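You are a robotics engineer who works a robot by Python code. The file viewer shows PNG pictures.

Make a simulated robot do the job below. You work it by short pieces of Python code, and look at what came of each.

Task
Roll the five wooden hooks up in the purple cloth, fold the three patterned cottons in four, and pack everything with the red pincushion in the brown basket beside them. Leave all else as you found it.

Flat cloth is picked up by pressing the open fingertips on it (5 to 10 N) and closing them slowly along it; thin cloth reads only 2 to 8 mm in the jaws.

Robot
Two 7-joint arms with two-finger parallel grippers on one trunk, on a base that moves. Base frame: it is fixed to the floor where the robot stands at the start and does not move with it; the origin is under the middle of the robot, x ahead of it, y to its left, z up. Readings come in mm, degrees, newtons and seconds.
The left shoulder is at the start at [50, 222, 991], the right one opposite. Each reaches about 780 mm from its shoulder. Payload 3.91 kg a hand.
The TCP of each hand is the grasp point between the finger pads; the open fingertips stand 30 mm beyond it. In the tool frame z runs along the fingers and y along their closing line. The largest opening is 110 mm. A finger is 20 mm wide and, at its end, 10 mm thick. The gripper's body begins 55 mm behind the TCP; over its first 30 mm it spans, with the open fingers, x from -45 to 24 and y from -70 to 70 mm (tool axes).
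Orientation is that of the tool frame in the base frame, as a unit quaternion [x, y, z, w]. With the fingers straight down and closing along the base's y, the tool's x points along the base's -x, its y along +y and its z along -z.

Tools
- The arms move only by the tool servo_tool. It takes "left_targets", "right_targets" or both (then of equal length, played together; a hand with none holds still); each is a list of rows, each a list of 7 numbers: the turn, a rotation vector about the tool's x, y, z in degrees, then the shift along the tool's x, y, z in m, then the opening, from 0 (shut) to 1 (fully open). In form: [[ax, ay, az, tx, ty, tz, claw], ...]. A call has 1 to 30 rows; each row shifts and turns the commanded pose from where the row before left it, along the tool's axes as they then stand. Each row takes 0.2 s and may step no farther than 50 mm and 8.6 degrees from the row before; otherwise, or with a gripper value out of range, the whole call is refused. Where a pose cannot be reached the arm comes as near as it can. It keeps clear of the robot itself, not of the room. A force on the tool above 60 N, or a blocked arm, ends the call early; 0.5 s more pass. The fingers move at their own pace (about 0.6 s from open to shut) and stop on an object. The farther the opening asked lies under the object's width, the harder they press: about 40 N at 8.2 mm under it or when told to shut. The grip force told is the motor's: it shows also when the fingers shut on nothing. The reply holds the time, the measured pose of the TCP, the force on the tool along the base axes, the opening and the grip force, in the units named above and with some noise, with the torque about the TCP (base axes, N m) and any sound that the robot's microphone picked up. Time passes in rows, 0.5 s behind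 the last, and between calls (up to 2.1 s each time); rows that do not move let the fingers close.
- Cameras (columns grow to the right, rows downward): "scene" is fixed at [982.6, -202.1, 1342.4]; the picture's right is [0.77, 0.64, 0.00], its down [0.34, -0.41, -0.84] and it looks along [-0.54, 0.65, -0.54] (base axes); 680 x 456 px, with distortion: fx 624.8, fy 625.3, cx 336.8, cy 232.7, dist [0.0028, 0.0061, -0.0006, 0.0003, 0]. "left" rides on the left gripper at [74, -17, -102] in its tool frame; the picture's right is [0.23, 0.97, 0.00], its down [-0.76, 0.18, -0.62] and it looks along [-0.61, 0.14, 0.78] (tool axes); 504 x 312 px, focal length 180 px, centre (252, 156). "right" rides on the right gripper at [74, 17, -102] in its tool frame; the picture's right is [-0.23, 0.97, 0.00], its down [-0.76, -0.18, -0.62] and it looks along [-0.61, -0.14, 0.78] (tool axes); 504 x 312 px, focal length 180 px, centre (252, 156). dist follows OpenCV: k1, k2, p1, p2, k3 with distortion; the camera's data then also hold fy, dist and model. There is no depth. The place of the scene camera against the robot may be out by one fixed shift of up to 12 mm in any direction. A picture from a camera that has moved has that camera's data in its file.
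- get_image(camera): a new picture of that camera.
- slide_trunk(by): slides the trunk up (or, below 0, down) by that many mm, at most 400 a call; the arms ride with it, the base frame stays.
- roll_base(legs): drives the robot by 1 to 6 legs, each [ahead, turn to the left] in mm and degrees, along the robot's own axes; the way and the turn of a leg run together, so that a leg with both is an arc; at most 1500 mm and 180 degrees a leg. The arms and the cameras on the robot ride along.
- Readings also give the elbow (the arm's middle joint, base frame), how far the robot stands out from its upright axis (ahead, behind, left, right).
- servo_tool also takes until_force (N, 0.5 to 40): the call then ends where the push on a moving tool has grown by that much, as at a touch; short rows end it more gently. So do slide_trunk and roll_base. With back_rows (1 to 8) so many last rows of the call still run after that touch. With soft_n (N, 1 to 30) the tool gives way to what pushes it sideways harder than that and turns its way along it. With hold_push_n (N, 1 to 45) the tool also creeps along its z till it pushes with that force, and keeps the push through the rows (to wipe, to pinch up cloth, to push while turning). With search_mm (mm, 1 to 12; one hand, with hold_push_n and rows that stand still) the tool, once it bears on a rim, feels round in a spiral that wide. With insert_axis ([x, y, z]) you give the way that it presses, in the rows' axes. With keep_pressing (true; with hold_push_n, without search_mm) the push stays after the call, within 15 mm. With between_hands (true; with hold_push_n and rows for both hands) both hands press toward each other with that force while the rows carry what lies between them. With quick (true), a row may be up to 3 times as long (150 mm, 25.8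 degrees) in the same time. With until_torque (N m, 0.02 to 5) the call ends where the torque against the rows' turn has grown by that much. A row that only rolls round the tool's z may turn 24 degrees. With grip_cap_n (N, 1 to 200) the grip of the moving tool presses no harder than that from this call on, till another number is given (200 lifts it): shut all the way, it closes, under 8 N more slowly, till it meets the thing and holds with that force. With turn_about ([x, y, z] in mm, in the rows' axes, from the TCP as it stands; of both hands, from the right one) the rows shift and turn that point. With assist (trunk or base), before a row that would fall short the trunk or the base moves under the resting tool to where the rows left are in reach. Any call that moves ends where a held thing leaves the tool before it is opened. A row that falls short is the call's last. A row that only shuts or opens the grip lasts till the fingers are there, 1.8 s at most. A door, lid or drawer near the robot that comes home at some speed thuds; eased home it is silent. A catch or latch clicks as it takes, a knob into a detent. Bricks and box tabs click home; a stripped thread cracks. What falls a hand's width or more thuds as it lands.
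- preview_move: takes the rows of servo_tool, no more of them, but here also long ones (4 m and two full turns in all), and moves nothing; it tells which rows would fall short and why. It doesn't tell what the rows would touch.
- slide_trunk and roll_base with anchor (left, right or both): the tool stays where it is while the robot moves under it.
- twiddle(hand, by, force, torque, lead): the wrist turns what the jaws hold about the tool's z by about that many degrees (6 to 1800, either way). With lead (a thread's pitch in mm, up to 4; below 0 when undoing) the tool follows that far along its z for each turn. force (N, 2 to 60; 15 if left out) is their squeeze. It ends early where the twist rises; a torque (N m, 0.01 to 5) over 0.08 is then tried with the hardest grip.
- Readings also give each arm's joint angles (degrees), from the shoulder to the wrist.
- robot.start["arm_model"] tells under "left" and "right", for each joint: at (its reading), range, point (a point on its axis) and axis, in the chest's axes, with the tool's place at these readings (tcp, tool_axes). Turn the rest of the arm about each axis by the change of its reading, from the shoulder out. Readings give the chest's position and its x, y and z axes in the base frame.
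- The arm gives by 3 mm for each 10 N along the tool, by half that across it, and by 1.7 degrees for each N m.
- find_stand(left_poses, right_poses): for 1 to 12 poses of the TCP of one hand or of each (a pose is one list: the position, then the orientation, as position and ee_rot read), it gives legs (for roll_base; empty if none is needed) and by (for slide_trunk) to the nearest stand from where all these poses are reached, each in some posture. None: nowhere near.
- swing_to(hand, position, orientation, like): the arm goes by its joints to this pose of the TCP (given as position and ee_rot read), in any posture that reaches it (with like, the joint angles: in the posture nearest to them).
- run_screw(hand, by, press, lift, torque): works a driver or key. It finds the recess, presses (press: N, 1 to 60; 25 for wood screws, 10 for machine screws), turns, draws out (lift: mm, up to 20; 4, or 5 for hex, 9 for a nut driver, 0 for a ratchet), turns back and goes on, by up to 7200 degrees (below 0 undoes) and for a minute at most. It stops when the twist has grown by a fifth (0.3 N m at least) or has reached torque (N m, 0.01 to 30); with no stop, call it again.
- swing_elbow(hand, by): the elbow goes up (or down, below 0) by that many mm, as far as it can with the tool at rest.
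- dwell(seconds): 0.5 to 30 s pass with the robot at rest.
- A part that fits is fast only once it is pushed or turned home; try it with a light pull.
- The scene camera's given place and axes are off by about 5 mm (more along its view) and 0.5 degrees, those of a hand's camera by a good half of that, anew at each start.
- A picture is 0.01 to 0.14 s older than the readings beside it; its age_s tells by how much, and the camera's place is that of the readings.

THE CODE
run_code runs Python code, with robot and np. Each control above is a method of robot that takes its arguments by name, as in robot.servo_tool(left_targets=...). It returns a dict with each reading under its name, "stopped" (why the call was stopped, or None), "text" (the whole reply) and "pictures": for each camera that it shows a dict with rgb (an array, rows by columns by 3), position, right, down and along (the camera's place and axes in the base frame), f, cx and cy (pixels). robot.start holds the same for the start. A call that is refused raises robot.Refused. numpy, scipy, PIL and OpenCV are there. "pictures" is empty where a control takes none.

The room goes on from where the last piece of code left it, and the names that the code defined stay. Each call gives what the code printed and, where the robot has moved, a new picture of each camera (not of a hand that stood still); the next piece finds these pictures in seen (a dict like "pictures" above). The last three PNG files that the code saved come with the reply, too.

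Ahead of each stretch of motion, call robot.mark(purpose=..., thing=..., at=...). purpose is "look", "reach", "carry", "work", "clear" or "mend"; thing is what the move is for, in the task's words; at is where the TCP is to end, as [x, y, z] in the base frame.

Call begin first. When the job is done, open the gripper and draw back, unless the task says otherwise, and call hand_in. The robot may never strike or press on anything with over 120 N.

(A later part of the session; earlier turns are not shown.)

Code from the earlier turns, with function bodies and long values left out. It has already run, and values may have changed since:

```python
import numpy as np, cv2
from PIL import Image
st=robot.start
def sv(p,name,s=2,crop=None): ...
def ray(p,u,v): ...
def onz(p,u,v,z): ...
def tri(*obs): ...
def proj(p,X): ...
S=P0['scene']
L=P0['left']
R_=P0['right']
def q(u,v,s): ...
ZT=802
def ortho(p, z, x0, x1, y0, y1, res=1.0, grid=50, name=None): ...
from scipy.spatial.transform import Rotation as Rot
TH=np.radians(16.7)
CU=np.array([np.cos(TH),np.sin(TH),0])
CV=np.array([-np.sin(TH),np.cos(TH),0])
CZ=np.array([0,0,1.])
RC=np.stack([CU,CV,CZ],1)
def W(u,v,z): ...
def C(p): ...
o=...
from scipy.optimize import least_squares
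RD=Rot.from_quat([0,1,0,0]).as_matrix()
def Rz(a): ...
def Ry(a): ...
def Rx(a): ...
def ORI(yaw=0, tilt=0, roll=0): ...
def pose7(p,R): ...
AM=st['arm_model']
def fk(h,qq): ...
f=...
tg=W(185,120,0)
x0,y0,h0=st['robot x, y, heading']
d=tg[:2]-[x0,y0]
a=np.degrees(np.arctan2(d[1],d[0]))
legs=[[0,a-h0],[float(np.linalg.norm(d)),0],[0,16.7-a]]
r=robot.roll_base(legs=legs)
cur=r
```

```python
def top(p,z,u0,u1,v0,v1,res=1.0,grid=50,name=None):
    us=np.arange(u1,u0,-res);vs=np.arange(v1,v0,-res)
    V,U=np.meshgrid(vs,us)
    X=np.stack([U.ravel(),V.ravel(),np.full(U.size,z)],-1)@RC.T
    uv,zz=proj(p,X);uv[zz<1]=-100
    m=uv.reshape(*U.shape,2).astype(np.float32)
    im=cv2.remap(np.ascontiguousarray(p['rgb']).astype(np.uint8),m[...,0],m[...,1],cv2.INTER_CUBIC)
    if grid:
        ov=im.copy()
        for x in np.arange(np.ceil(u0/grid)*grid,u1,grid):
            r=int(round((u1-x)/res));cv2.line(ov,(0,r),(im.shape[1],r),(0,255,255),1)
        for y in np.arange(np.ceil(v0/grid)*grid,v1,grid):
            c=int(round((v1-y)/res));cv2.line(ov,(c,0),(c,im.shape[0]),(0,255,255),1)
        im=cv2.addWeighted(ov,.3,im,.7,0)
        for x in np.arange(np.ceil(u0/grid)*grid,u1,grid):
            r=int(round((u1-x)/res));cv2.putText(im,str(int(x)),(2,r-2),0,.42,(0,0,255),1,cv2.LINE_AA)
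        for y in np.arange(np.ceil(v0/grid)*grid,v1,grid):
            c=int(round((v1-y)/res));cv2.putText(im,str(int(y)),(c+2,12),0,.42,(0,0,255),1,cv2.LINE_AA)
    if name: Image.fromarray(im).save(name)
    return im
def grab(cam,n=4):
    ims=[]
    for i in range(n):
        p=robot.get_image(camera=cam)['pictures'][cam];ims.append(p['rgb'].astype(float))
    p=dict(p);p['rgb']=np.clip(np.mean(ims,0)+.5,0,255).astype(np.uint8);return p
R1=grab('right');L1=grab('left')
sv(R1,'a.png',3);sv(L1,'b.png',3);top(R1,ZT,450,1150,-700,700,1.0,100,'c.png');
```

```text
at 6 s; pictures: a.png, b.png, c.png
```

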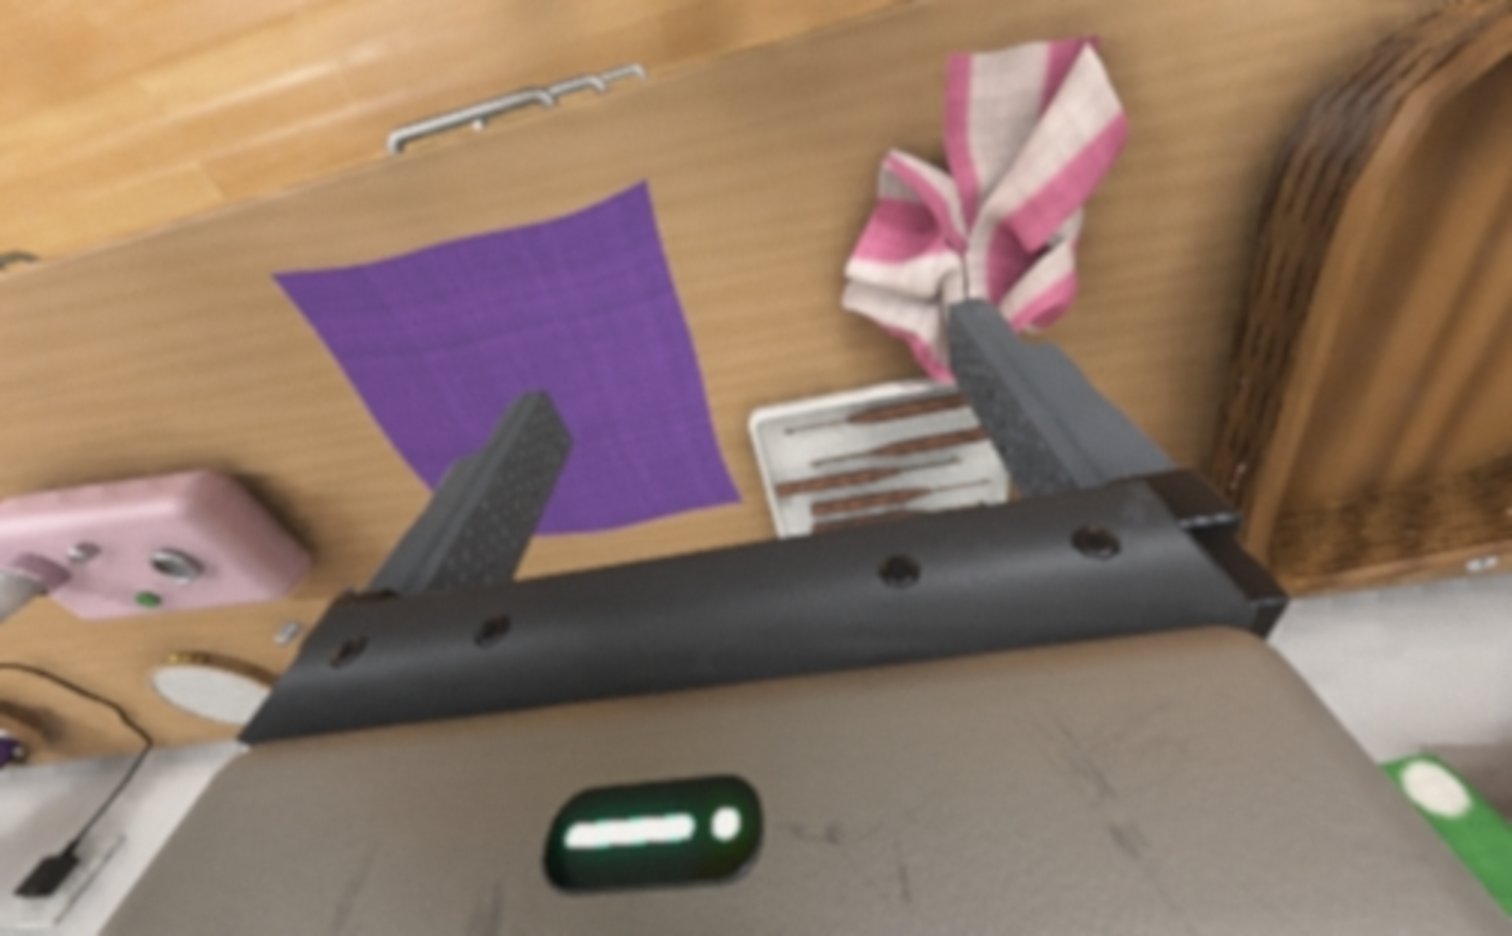

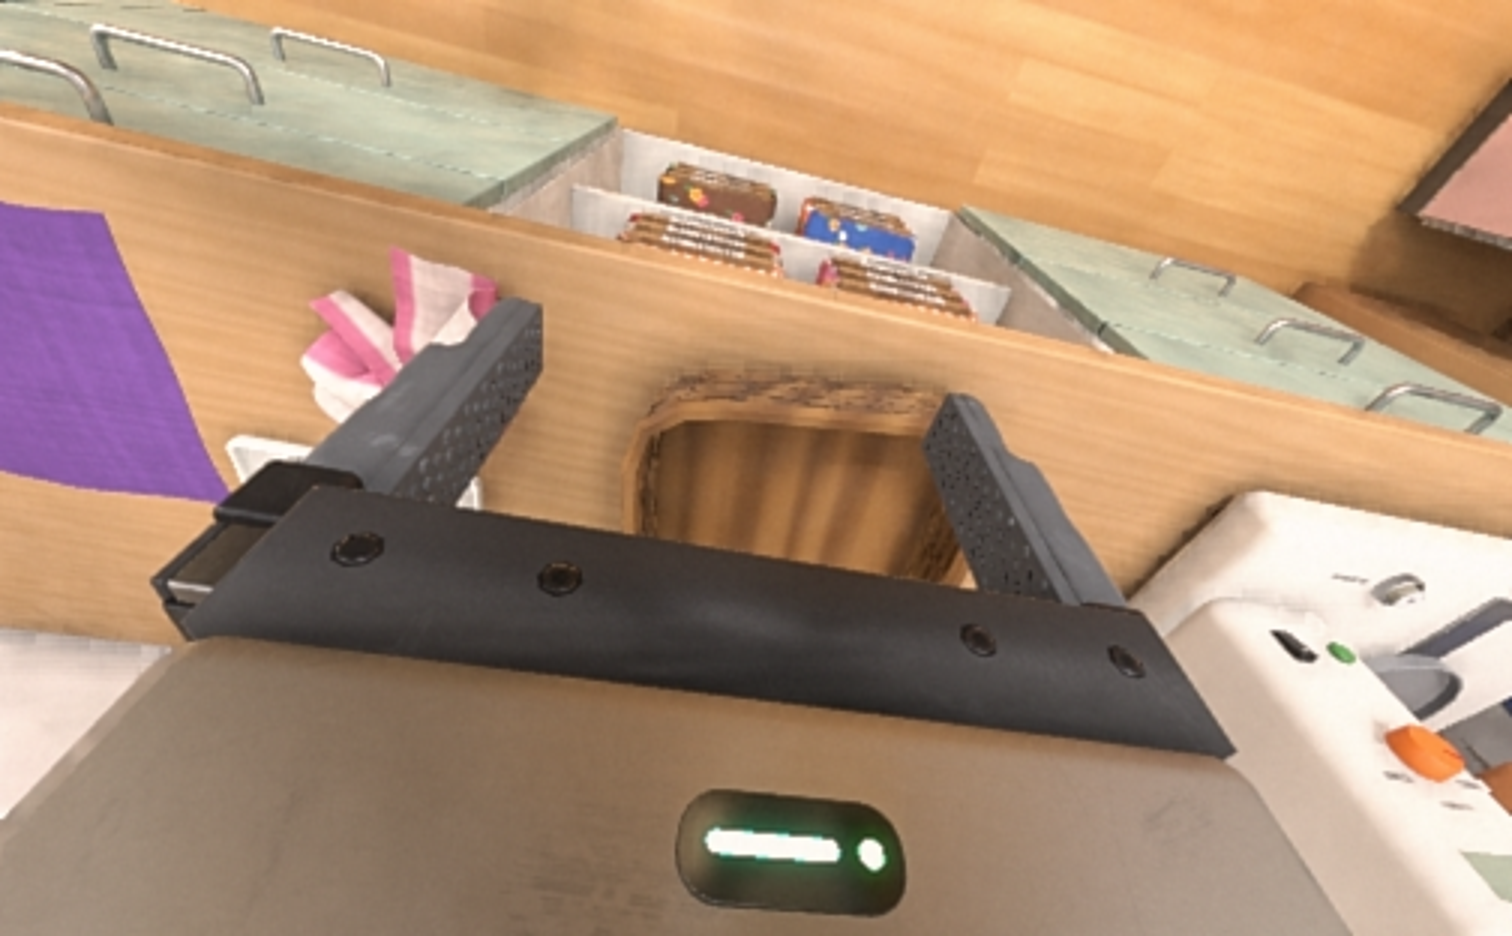

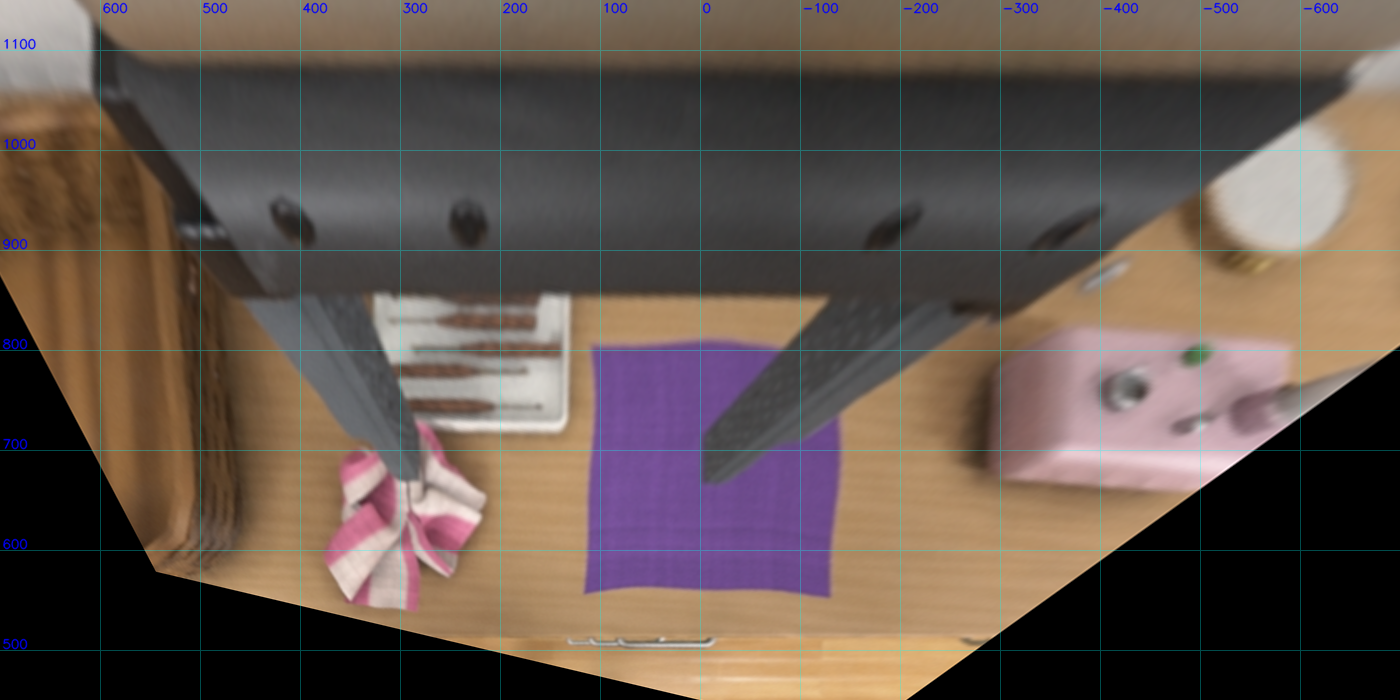

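```python
from scipy.spatial.transform import Slerp
def upd(r):
    global cur
    if 'left_position' in r: cur=r
    return r
def P(h): return np.array(cur[h+'_position'],float)
def Rm(h): return Rot.from_quat(cur[h+'_ee_rot']).as_matrix()
OPEN={'left':110.,'right':110.}
def show(r=None,hs=('left','right')):
    r=r or cur
    if r.get('stopped'): print('STOPPED:',r['stopped'])
    for h in hs:
        Rr=RC.T@Rot.from_quat(r[h+'_ee_rot']).as_matrix()
        print(h,'uvz',C(r[h+'_position']).round(1),'z',Rr[:,2].round(2),'y',Rr[:,1].round(2),'F',C(r[h+'_contact_force']).round(1),'w',r[h+'_grip_width'],'g',r[h+'_grasp_force'],'q',np.round(r[h+'_joint angles']).astype(int).tolist(),'el',C(r[h+'_elbow']).round(0))
    known=('clock','left_','right_','trunk','robot x','stands out','chest')
    for l in r['text'].split('\n'):
        if not l.startswith(known): print('  >',l)
    print('t',r['clock'],'chest',C(r['chest position']).round(0))
def dense(h,wps,blend=25,start=None):
    # wps: (uvz, R or None, opening mm or None); returns dense samples with rounded corners
    p0,R0,o0=start if start else (C(P(h)),Rm(h),OPEN[h])
    ps=[np.array(p0,float)];Rs=[R0];os_=[o0]
    for w in wps:
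        ps.append(np.array(w[0],float) if w[0] is not None else ps[-1]);Rs.append(w[1] if len(w)>1 and w[1] is not None else Rs[-1]);os_.append(w[2] if len(w)>2 and w[2] is not None else os_[-1])
    return np.array(ps),Rs,np.array(os_,float)
def seglen(ps,Rs):
    return np.array([max(np.linalg.norm(ps[i+1]-ps[i]),np.degrees(Rot.from_matrix(Rs[i].T@Rs[i+1]).magnitude())*5.5,1e-3) for i in range(len(ps)-1)])
def sample(ps,Rs,os_,s,ss,blend):
    sl=Slerp(s,Rot.from_matrix(np.array(Rs)))
    out=[]
    for x in ss:
        b=min(blend,x-s[0],s[-1]-x)
        xs=np.clip(np.linspace(x-b,x+b,9),s[0],s[-1])
        p=np.array([np.interp(xs,s,ps[:,k]).mean() for k in range(3)])
        out.append((p,sl(xs).mean().as_matrix(),float(np.interp(x,s,os_))))
    return out
def torows(h,poses,start=None):
    p,R=(W(*start[0]),start[1]) if start else (P(h),Rm(h));rows=[]
    for pp,RR,o in poses:
        pw=W(*pp);t=R.T@(pw-p)/1000;rv=np.degrees(Rot.from_matrix(R.T@RR).as_rotvec())
        rows.append([*map(float,rv),*map(float,t),float(np.clip(o/110,0,1))]);p,R=pw,RR
    return rows
def plan(left=None,right=None,step=40,blend=25,ease=True,starts={}):
    D={h:dense(h,w,start=starts.get(h)) for h,w in (('left',left),('right',right)) if w}
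    SL={h:seglen(d[0],d[1]) for h,d in D.items()}
    if len(D)==2 and len(SL['left'])==len(SL['right']):
        m=np.maximum(SL['left'],SL['right']);SL={h:m for h in D}
    tot=max(v.sum() for v in SL.values())
    n=max(1,int(np.ceil(tot/step+(1.0 if ease and tot>step else 0))))
    w=np.ones(n)
    if ease and n>=3: w[0]=.55;w[-1]=.45
    fr=np.cumsum(w)/w.sum();out={}
    for h,d in D.items():
        s=np.r_[0,np.cumsum(SL[h])]
        out[h]=sample(*d,s,np.minimum(fr*s[-1],s[-1]),blend)
    return out
def go(left=None,right=None,step=40,blend=25,ease=True,dry=False,quiet=False,hold=0,starts={},**kw):
    pl=plan(left,right,step,blend,ease,starts)
    rows={h:torows(h,p+[p[-1]]*hold,starts.get(h)) for h,p in pl.items()}
    n=len(next(iter(rows.values())))
    if dry:
        r=robot.preview_move(**{h+'_targets':v[:30] for h,v in rows.items()});print(n,'rows:',r['text']);return r
    for i in range(0,n,30):
        r=upd(robot.servo_tool(**{h+'_targets':v[i:i+30] for h,v in rows.items()},**kw))
        if r['stopped']: break
    for h in pl: OPEN[h]=pl[h][-1][2]
    if not quiet or r['stopped']: show(r,tuple(pl))
    return r
def mark(purpose,thing,uvz): robot.mark(purpose=purpose,thing=thing,at=[float(a) for a in W(*uvz)])
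def ik(h,uvz,R,q0=None,chest=None):
    ch=np.array(cur['chest position']) if chest is None else W(*chest);A=np.array(cur['chest axes']).T
    p=A.T@(W(*uvz)-ch);Rt=A.T@R;q0=np.array(cur[h+'_joint angles'] if q0 is None else q0,float);rg=np.array(AM[h]['range'])
    def f(x):
        a,b,_=fk(h,x);return np.r_[a-p,300*Rot.from_matrix(b.T@Rt).as_rotvec(),0.02*(x-q0)]
    s=least_squares(f,np.clip(q0,rg[:,0]+1,rg[:,1]-1),bounds=(rg[:,0],rg[:,1]))
    return s.x.round(0),round(float(np.linalg.norm(s.fun[:6])),1)
o,d=ray(S,148,418)
for z in (60,100,140): print('wheel',C(o+d*(z-o[2])/d[2]).round(0))
o,d=ray(S,213,352)
for v in (230,270,310): t=(v-C(o)[1])/C(d)[1];print('knee',C(o+d*t).round(0))
for cu in (186,220):
  for u,v in ((745,255),(800,185),(852,210)):
    print(cu,u,ik('left',(u,v,832),ORI(-90,25),chest=(cu,116,991)))
  print(ik('left',(680,-50,832),ORI(0,25),chest=(cu,116,991)))
sv(grab('scene'),'a.png',8,(400,230,550,355))
```

```text
wheel [ -8. 363.  60.]
wheel [ 20. 337. 100.]
wheel [ 48. 311. 140.]
knee [334. 230. 532.]
knee [302. 270. 486.]
knee [271. 310. 440.]
186 745 (array([-66., 147.,  52.,  77., 140., -58., -66.]), 24.9)
186 800 (array([-66., 147.,  56.,  81., 135., -52., -59.]), 96.6)
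186 852 (array([-66., 147.,  54.,  75., 139., -52., -66.]), 123.4)
(array([-66., 147.,  72., 117.,  79., -54.,  87.]), 231.1)
220 745 (array([-66., 147.,  53.,  80., 138., -59., -63.]), 0.5)
220 800 (array([-66., 147.,  57.,  84., 134., -52., -57.]), 73.1)
220 852 (array([-66., 147.,  55.,  77., 138., -53., -64.]), 97.9)
(array([-66., 147.,  73., 121.,  78., -56.,  90.]), 224.7)
at 6 s; pictures: a.png
```

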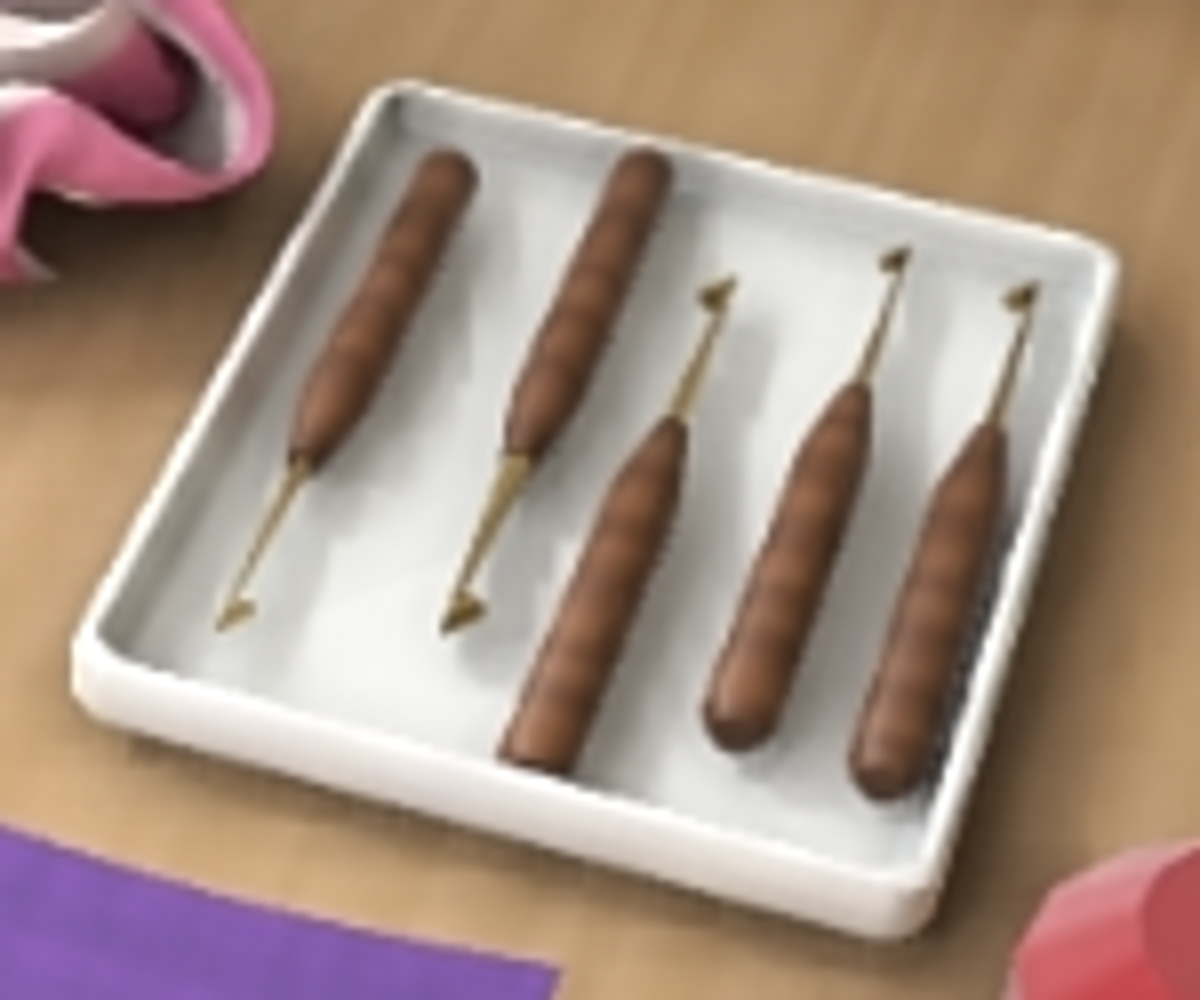

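```python
rng=np.random.default_rng(0)
def iks(h,uvz,R,chest=None,n=25):
    rg=np.array(AM[h]['range']);out=[]
    for i in range(n):
        x,e=ik(h,uvz,R,rng.uniform(rg[:,0],rg[:,1]),chest)
        if e<3: out.append(x)
    return out
def elb(h,x,chest=None):
    ch=np.array(cur['chest position']) if chest is None else W(*chest)
    return C(np.array(cur['chest axes']).T@fk(h,x)[2][3]+ch).round(0)
for x in iks('left',(745,255,832),ORI(-90,25),(220,116,991)): print(x,elb('left',x,(220,116,991)))
print()
for x in iks('left',(680,-50,832),ORI(0,25),(220,116,991)): print(x,elb('left',x,(220,116,991)))
```

```text
[ 124.   24. -147.   80.  -19.   52.  103.] [ 509.  448. 1132.]
[-66. 147.  53.  80. -42.  59. 117.] [ 512.  486. 1085.]
[  55.   16.  -21.   80. -120.  115.  125.] [518. 413. 841.]
[  60.   25.  -34.   80.   72. -106.  -51.] [517. 453. 868.]
[  63.   28.  -40.   80.   77. -102.  -49.] [517. 466. 883.]
[-66. 147.  53.  80. -42.  59. 117.] [ 512.  486. 1085.]
[-66. 147.  53.  80. -42.  59. 117.] [ 512.  486. 1085.]
[  61.   25.  -36.   80.   74. -105.  -50.] [519. 453. 872.]
[  59.   23.  -31.   80.   70. -108.  -51.] [518. 444. 863.]
[  55.   16.  -21.   80.   60. -115.  -55.] [518. 413. 841.]
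[ 124.   24. -147.   80.  -19.   52.  103.] [ 509.  448. 1132.]
[-66. 147.  53.  80. 138. -59. -63.] [ 512.  486. 1085.]

[  67.  -23.  -59.   68.   26. -107.   67.] [520. 205. 896.]
[ 103.  -17. -103.   68.   83.  -78.   87.] [ 543.  232. 1049.]
[ 98. -17. -97.  68.  75. -82.  86.] [ 547.  231. 1028.]
[ 109.  -19. -110.   68.  -89.   71.  -92.] [ 533.  223. 1074.]
[ 108.  -19. -108.   68.  -91.   73.  -92.] [ 534.  222. 1070.]
[ 109.  -19. -109.   68.   91.  -72.   88.] [ 533.  223. 1075.]
[ 118.  -23. -121.   68.  106.  -62.   86.] [ 511.  205. 1107.]
[  67.  -23.  -59.   68.   26. -107.   67.] [520. 205. 896.]
[100. -17. -99.  68.  78. -81.  87.] [ 545.  231. 1036.]
at 6 s; pictures: none, as the robot has not moved
```

```python
def fkw(h,x):
    ch=np.array(cur['chest position']);A=np.array(cur['chest axes']).T
    p,R,pts=fk(h,x);return C(A@p+ch),RC.T@A@R,np.array([C(A@a+ch) for a in pts])
def jpath(h,x1,n=9):
    x0=np.array(cur[h+'_joint angles'])
    for t in np.linspace(0,1,n):
        p,R,pts=fkw(h,x0+(x1-x0)*t);print(p.round(0),R[:,2].round(2),'el',pts[3].round(0),'wr',pts[5].round(0))
xr,e=ik('right',(590,-200,930),ORI(90,15),[115,15,-110,90,90,-95,-60]);print(xr,e);jpath('right',xr)
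xr2,e=ik('right',(590,-200,930),ORI(90,15),[115,15,-110,90,-90,95,120]);print(xr2,e)
xl,e=ik('left',(735,262,910),ORI(-90,20),[110,20,-115,70,100,-80,-50]);print(xl,e);jpath('left',xl)
# stroke postures
def STK(h,a,t=22): # a: lean about the roll axis (v); a>0 = hand on the far side
    return RC@Ry(a)@RC.T@ORI(-90 if h=='left' else 90,t)
for a in (-55,-25,0,25,45):
    for h,v,q0 in (('right',-35,xr),('left',19,xl)):
        print(a,h,ik(h,(640+30*np.sin(np.radians(a)),v,835),STK(h,a),q0,(220,116,1040)))
go(left=[((600,400,1000),ORI(-45,10)),((735,262,910),ORI(-90,20))],dry=True);
```

```text
[ 120.   70. -104.  101.  116.  -94.  -57.] 0.0
[ 585.  175. 1039.] [ 0.  0. -1.] el [ 470.  -85. 1174.] wr [ 585.  174. 1229.]
[ 577.  220. 1073.] [-0.17  0.54 -0.83] el [ 473. -131. 1169.] wr [ 609.  117. 1230.]
[ 603.  232. 1151.] [-0.12  0.91 -0.39] el [ 471. -176. 1160.] wr [ 626.   58. 1226.]
[ 671.  187. 1224.] [0.18 0.98 0.04] el [ 462. -219. 1148.] wr [ 637.    0. 1216.]
[ 754.   90. 1243.] [0.6  0.77 0.22] el [ 448. -260. 1132.] wr [ 641.  -57. 1202.]
[ 808.  -27. 1188.] [0.9  0.44 0.02] el [ 429. -297. 1113.] wr [ 638. -112. 1183.]
[ 797. -125. 1083.] [ 0.89  0.2  -0.41] el [ 404. -330. 1092.] wr [ 629. -163. 1162.]
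[ 716. -180.  981.] [ 0.54  0.16 -0.83] el [ 374. -358. 1070.] wr [ 613. -210. 1137.]
[ 591. -201.  928.] [-0.    0.27 -0.96] el [ 341. -379. 1047.] wr [ 592. -251. 1111.]
[ 120.   70. -104.  101.  -64.   94.  123.] 0.0
[ 107.   32. -102.   68.  121.  -82.  -55.] 0.0
[ 462.  505. 1052.] [ 0. -0. -1.] el [ 184.  561. 1183.] wr [ 462.  506. 1242.]
[ 476.  543. 1022.] [ 0.11 -0.25 -0.96] el [ 179.  601. 1122.] wr [ 455.  589. 1205.]
[505. 556. 980.] [ 0.17 -0.45 -0.88] el [ 198.  626. 1061.] wr [ 473.  641. 1147.]
[547. 540. 938.] [ 0.16 -0.6  -0.79] el [ 239.  636. 1010.] wr [ 516.  654. 1087.]
[597. 498. 906.] [ 0.11 -0.69 -0.72] el [295. 631. 978.] wr [ 576.  628. 1043.]
[643. 438. 888.] [ 0.03 -0.71 -0.71] el [357. 611. 968.] wr [ 638.  572. 1023.]
[681. 371. 883.] [-0.05 -0.66 -0.75] el [416. 577. 982.] wr [ 689.  495. 1026.]
[709. 311. 888.] [-0.07 -0.53 -0.84] el [ 462.  532. 1016.] wr [ 722.  411. 1049.]
[734. 266. 904.] [-0.01 -0.34 -0.94] el [ 489.  479. 1064.] wr [ 736.  330. 1083.]
-55 right (array([  72.,   68., -100.,  142.,    7.,  -51.,    2.]), 0.0)
-55 left (array([  78.,    9., -102.,  118.,   14.,  -83.,   18.]), 0.0)
-25 right (array([  93.,   62., -104.,  129.,   68.,  -51.,  -21.]), 0.0)
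-25 left (array([ 87.,  11., -96., 108.,  57., -66.,   9.]), 0.0)
0 right (array([ 100.,   52., -108.,  109.,  106.,  -61.,  -39.]), 0.0)
0 left (array([  99.,    8., -107.,   89.,  105.,  -54.,  -14.]), 0.0)
25 right (array([  95.,   40., -106.,   85.,  128.,  -81.,  -48.]), 0.0)
25 left (array([  91.,    2., -102.,   63.,  130.,  -74.,  -33.]), 0.0)
45 right (array([  88.,   30., -104.,   62.,  139., -101.,  -50.]), 0.0)
45 left (array([ 83., -11., -97.,  29., 137., -99., -40.]), 0.0)
14 rows: left hand would fall short: row 14 (row 14: joint 1, 2 at its end (1 is at the shoulder); short by 14.0 mm and 3.0 degrees; another posture of the arm reaches the last pose; with assist the robot looks for a place from which the rows are in reach)
at 6 s; pictures: scene
```

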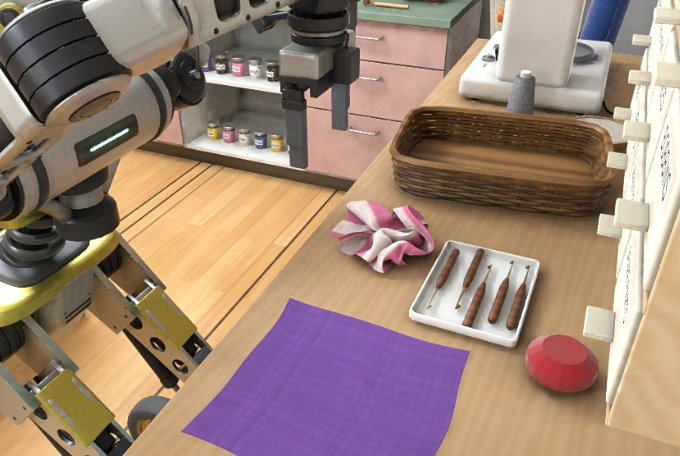

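```python
xr,e=ik('right',(560,-190,960),ORI(90,15),[115,40,-110,100,100,-90,-60]);print(xr,e);jpath('right',xr)
xl,e=ik('left',(680,320,1030),ORI(-90,20),[115,25,-115,80,110,-85,-50]);print(xl,e);jpath('left',xl)
```

```text
[ 126.   72. -103.  106.  119.  -98.  -52.] 0.0
[ 585.  175. 1039.] [ 0.  0. -1.] el [ 470.  -85. 1174.] wr [ 585.  174. 1229.]
[ 573.  220. 1078.] [-0.16  0.55 -0.82] el [ 471. -132. 1172.] wr [ 604.  117. 1234.]
[ 594.  232. 1161.] [-0.12  0.92 -0.38] el [ 466. -178. 1166.] wr [ 616.   58. 1234.]
[ 656.  187. 1241.] [0.18 0.98 0.06] el [ 455. -223. 1156.] wr [ 622.    0. 1229.]
[ 734.   90. 1266.] [0.59 0.77 0.24] el [ 438. -265. 1141.] wr [ 622.  -56. 1220.]
[ 784.  -24. 1215.] [0.89 0.45 0.05] el [ 417. -302. 1123.] wr [ 615. -109. 1206.]
[ 771. -117. 1113.] [ 0.89  0.22 -0.4 ] el [ 390. -335. 1102.] wr [ 602. -158. 1188.]
[ 688. -168. 1012.] [ 0.55  0.18 -0.81] el [ 360. -362. 1078.] wr [ 584. -203. 1167.]
[ 562. -191.  961.] [ 0.01  0.26 -0.97] el [ 326. -383. 1052.] wr [ 561. -241. 1144.]
[ 124.   40. -103.   72.  128.  -95.  -54.] 0.0
[ 462.  505. 1052.] [ 0. -0. -1.] el [ 184.  561. 1183.] wr [ 462.  506. 1242.]
[ 466.  541. 1032.] [ 0.11 -0.24 -0.96] el [ 172.  598. 1123.] wr [ 445.  586. 1215.]
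[ 486.  554. 1002.] [ 0.17 -0.44 -0.88] el [ 186.  623. 1064.] wr [ 454.  638. 1169.]
[522. 541. 975.] [ 0.17 -0.6  -0.79] el [ 223.  635. 1018.] wr [ 491.  655. 1124.]
[566. 507. 960.] [ 0.11 -0.69 -0.72] el [276. 634. 992.] wr [ 545.  637. 1097.]
[608. 457. 961.] [ 0.03 -0.71 -0.71] el [335. 620. 992.] wr [ 603.  591. 1096.]
[642. 403. 975.] [-0.04 -0.65 -0.76] el [ 388.  594. 1018.] wr [ 649.  526. 1119.]
[666. 354. 999.] [-0.05 -0.53 -0.85] el [ 425.  558. 1064.] wr [ 676.  454. 1161.]
[ 682.  319. 1033.] [ 0.01 -0.34 -0.94] el [ 439.  514. 1122.] wr [ 680.  383. 1212.]
at 6 s; pictures: none, as the robot has not moved
```

```python
def swing(h,uvz,R,like):
    r=upd(robot.swing_to(hand=h,position=[float(a) for a in W(*uvz)],orientation=[float(a) for a in Rot.from_matrix(R).as_quat()],like=[float(a) for a in like]));show(r,(h,));return r
mark('reach','purple cloth',(560,-190,960))
try:
    swing('right',(560,-190,960),ORI(90,15),xr)
    mark('reach','wooden hooks',(680,320,1030))
    swing('left',(680,320,1030),ORI(-90,20),xl)
except robot.Refused as ex: print('refused',ex)
```

```text
right uvz [ 560.  -190.1  960.6] z [ 0.    0.26 -0.97] y [-1.    0.01 -0.  ] F [-1.6  0.4 -1. ] w 110.0 g 0.0 q [126, 72, -103, 106, 119, -98, -52] el [ 326. -383. 1053.]
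t 11.1 chest [186. 117. 992.]
left uvz [ 680.3  319.9 1030.1] z [ 0.   -0.34 -0.94] y [ 1. -0.  0.] F [ 0.2 -1.  -0.8] w 110.0 g 0.0 q [120, 41, -97, 73, 125, -97, -53] el [ 444.  518. 1109.]
t 15.0 chest [186. 117. 992.]
at 15 s; pictures: scene, right, left
```

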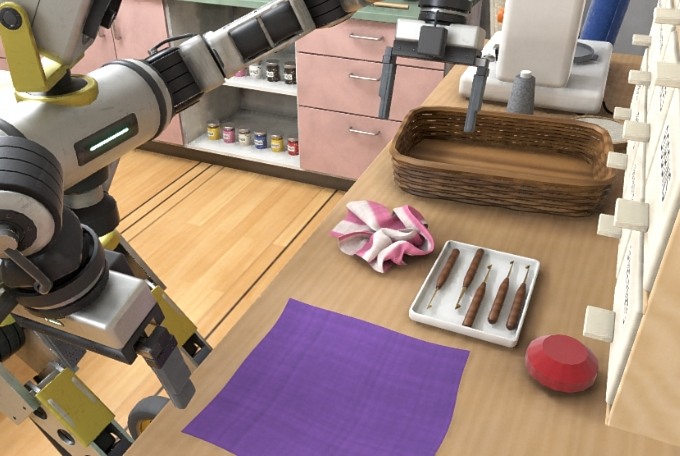

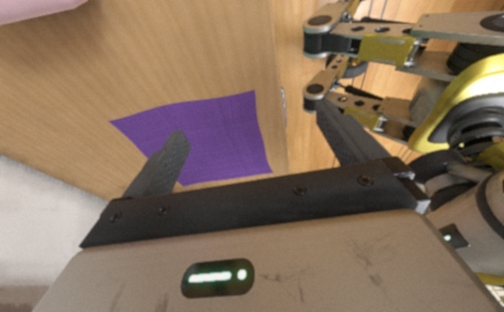

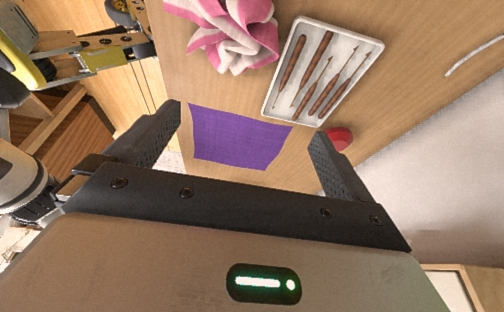

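```python
R2=grab('right');L2=grab('left',6);S2=grab('scene',6)
sv(R2,'a.png',3);sv(L2,'b.png',6,(150,0,400,175));sv(S2,'c.png',6,(340,0,540,150))
```

```text
at 15 s; pictures: a.png, b.png, c.png
```

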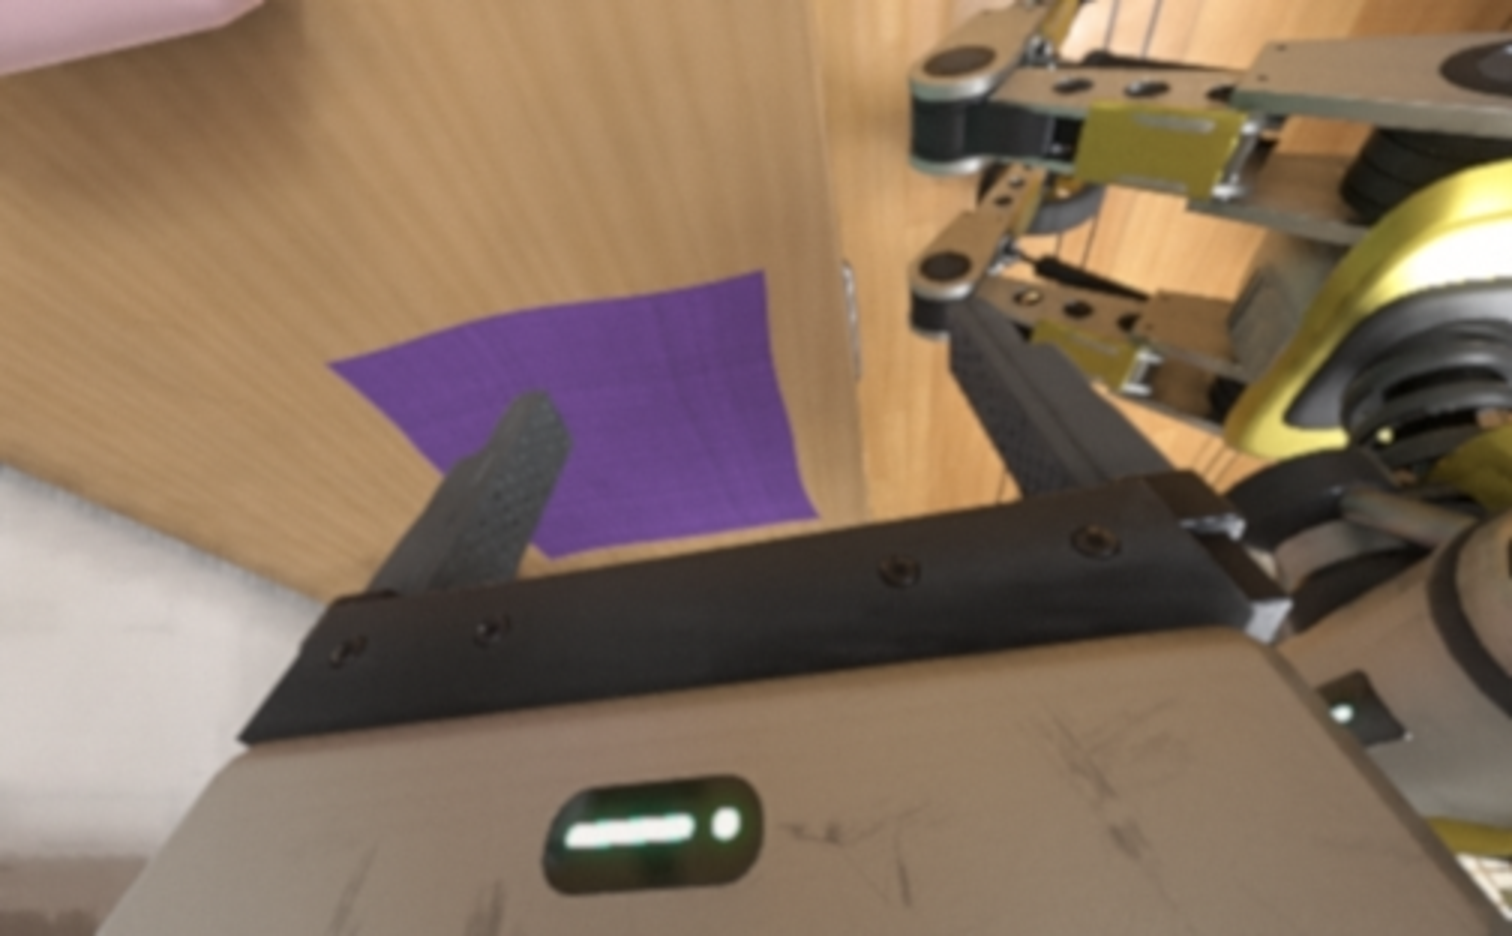

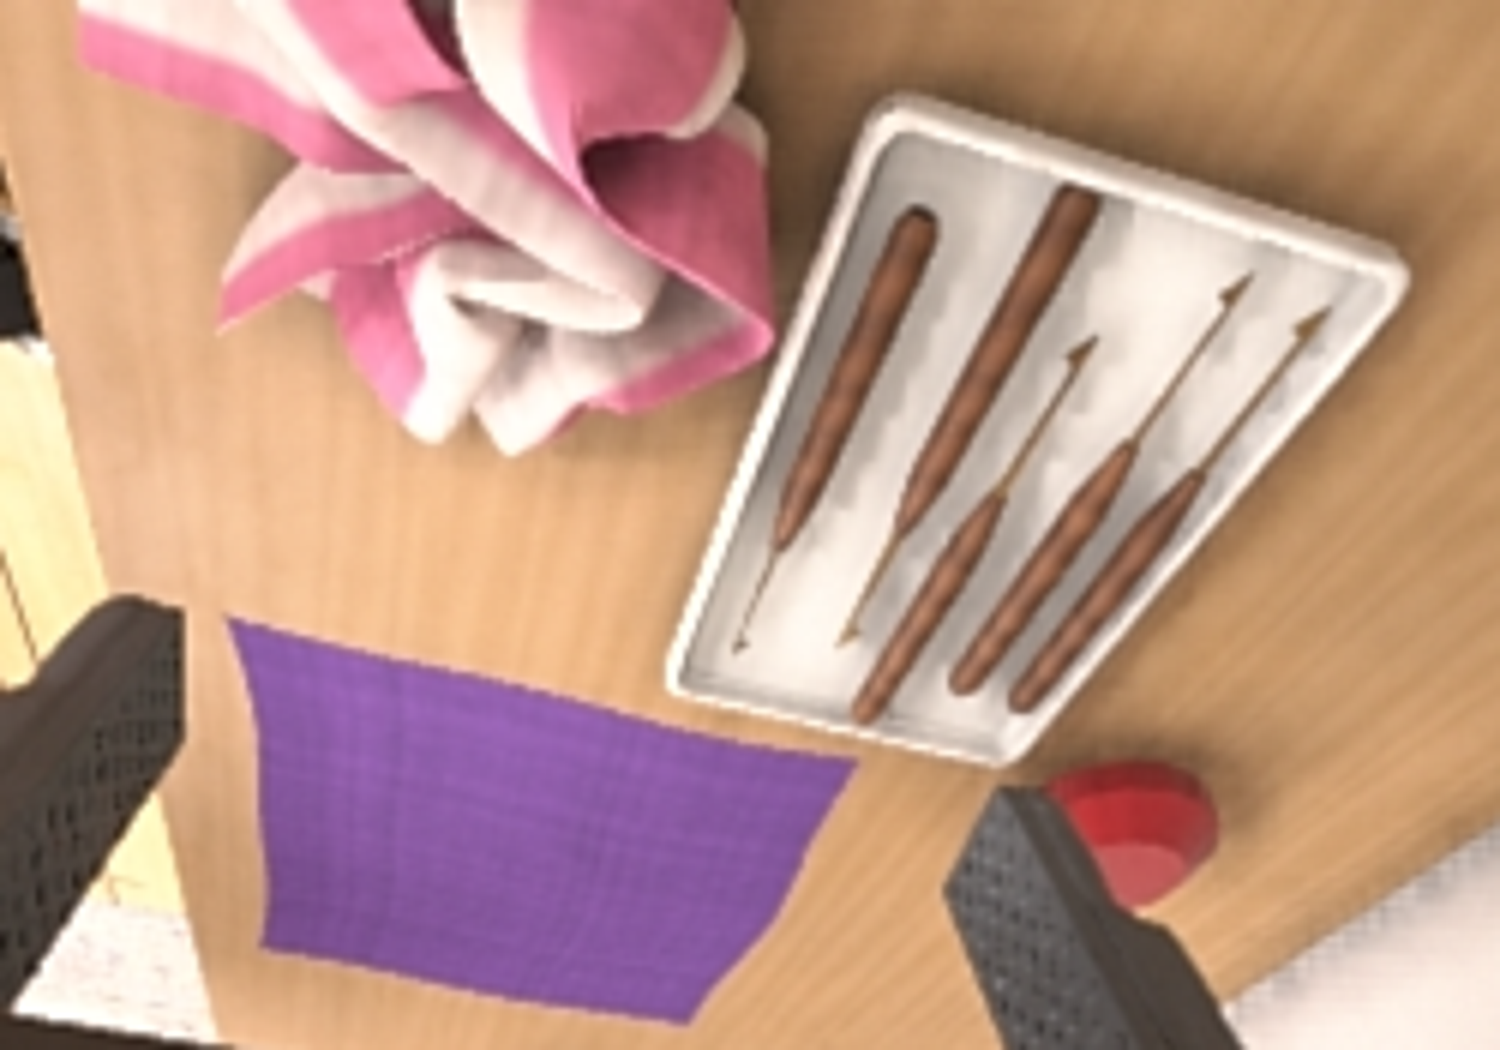

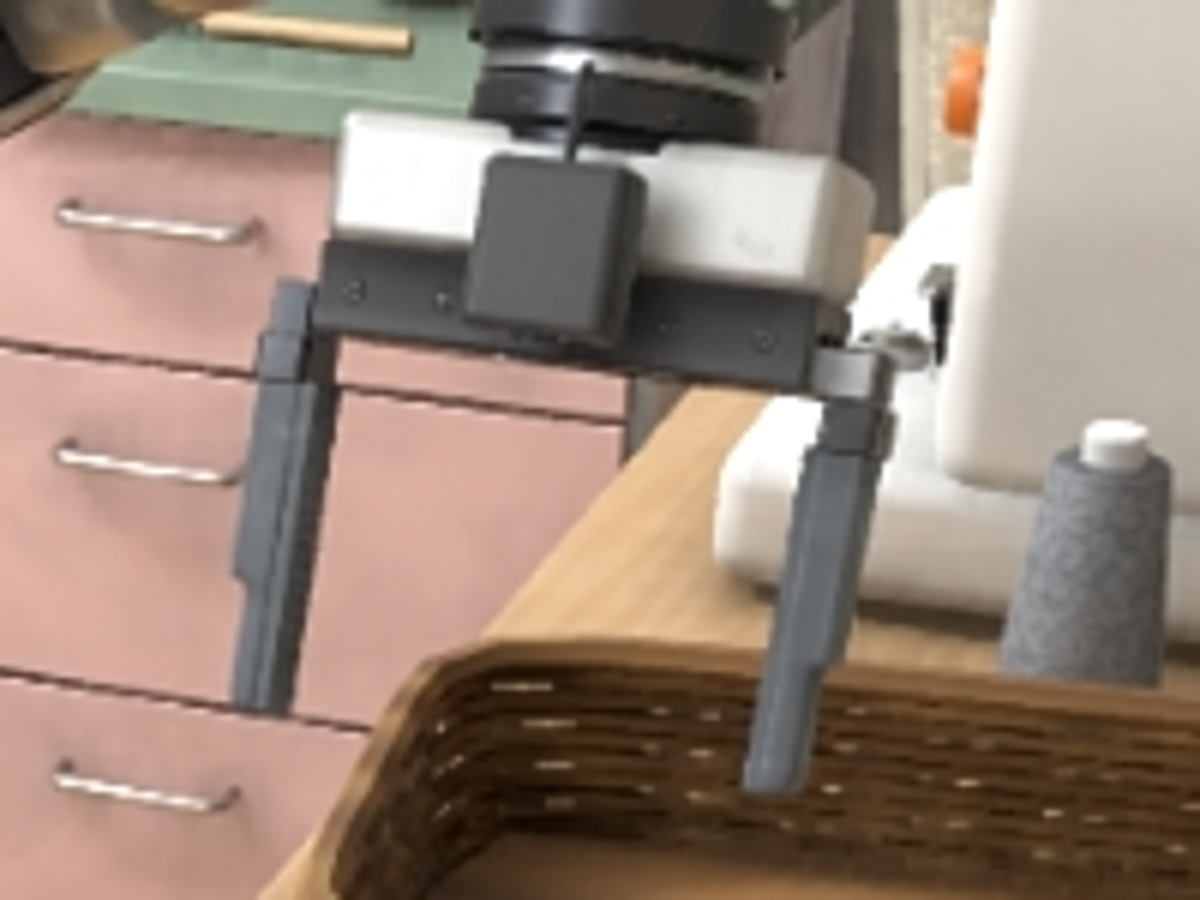

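```python
def qq(u,v,s,c=(0,0)): return (c[0]+(u+.5)/s-.5,c[1]+(v+.5)/s-.5)
pl=P('left');Rl=Rm('left');pr=P('right');Rr=Rm('right')
for sy in (-1,1):
    for sx in (10,-10):
        X=pl+Rl@np.array([sx,sy*55,30.]);a=proj(L2,X)[0][0];b=proj(S2,X)[0][0]
        Xr=pr+Rr@np.array([sx,sy*55,30.]);c=proj(R2,Xr)[0][0]
        print(sx,sy,'L',((a-[150,0]+.5)*6-.5).round(),'S',((b-[340,0]+.5)*6-.5).round(),'R',((c+.5)*3-.5).round(),'S_r',proj(S2,Xr)[0][0].round(1))
sv(S2,'a.png',8,(120,310,240,430))
sv(R2,'b.png',8,(150,80,350,180))
```

```text
10 -1 L [212. 613.] S [291. 743.] R [557. 391.] S_r [176.7 414.1]
-10 -1 L [212. 751.] S [266. 744.] R [587. 447.] S_r [189. 394.]
10 1 L [1016.  785.] S [750. 816.] R [955. 306.] S_r [ 75.7 376.9]
-10 1 L [957. 897.] S [734. 818.] R [955. 374.] S_r [ 89.4 358.9]
at 15 s; pictures: a.png, b.png
```

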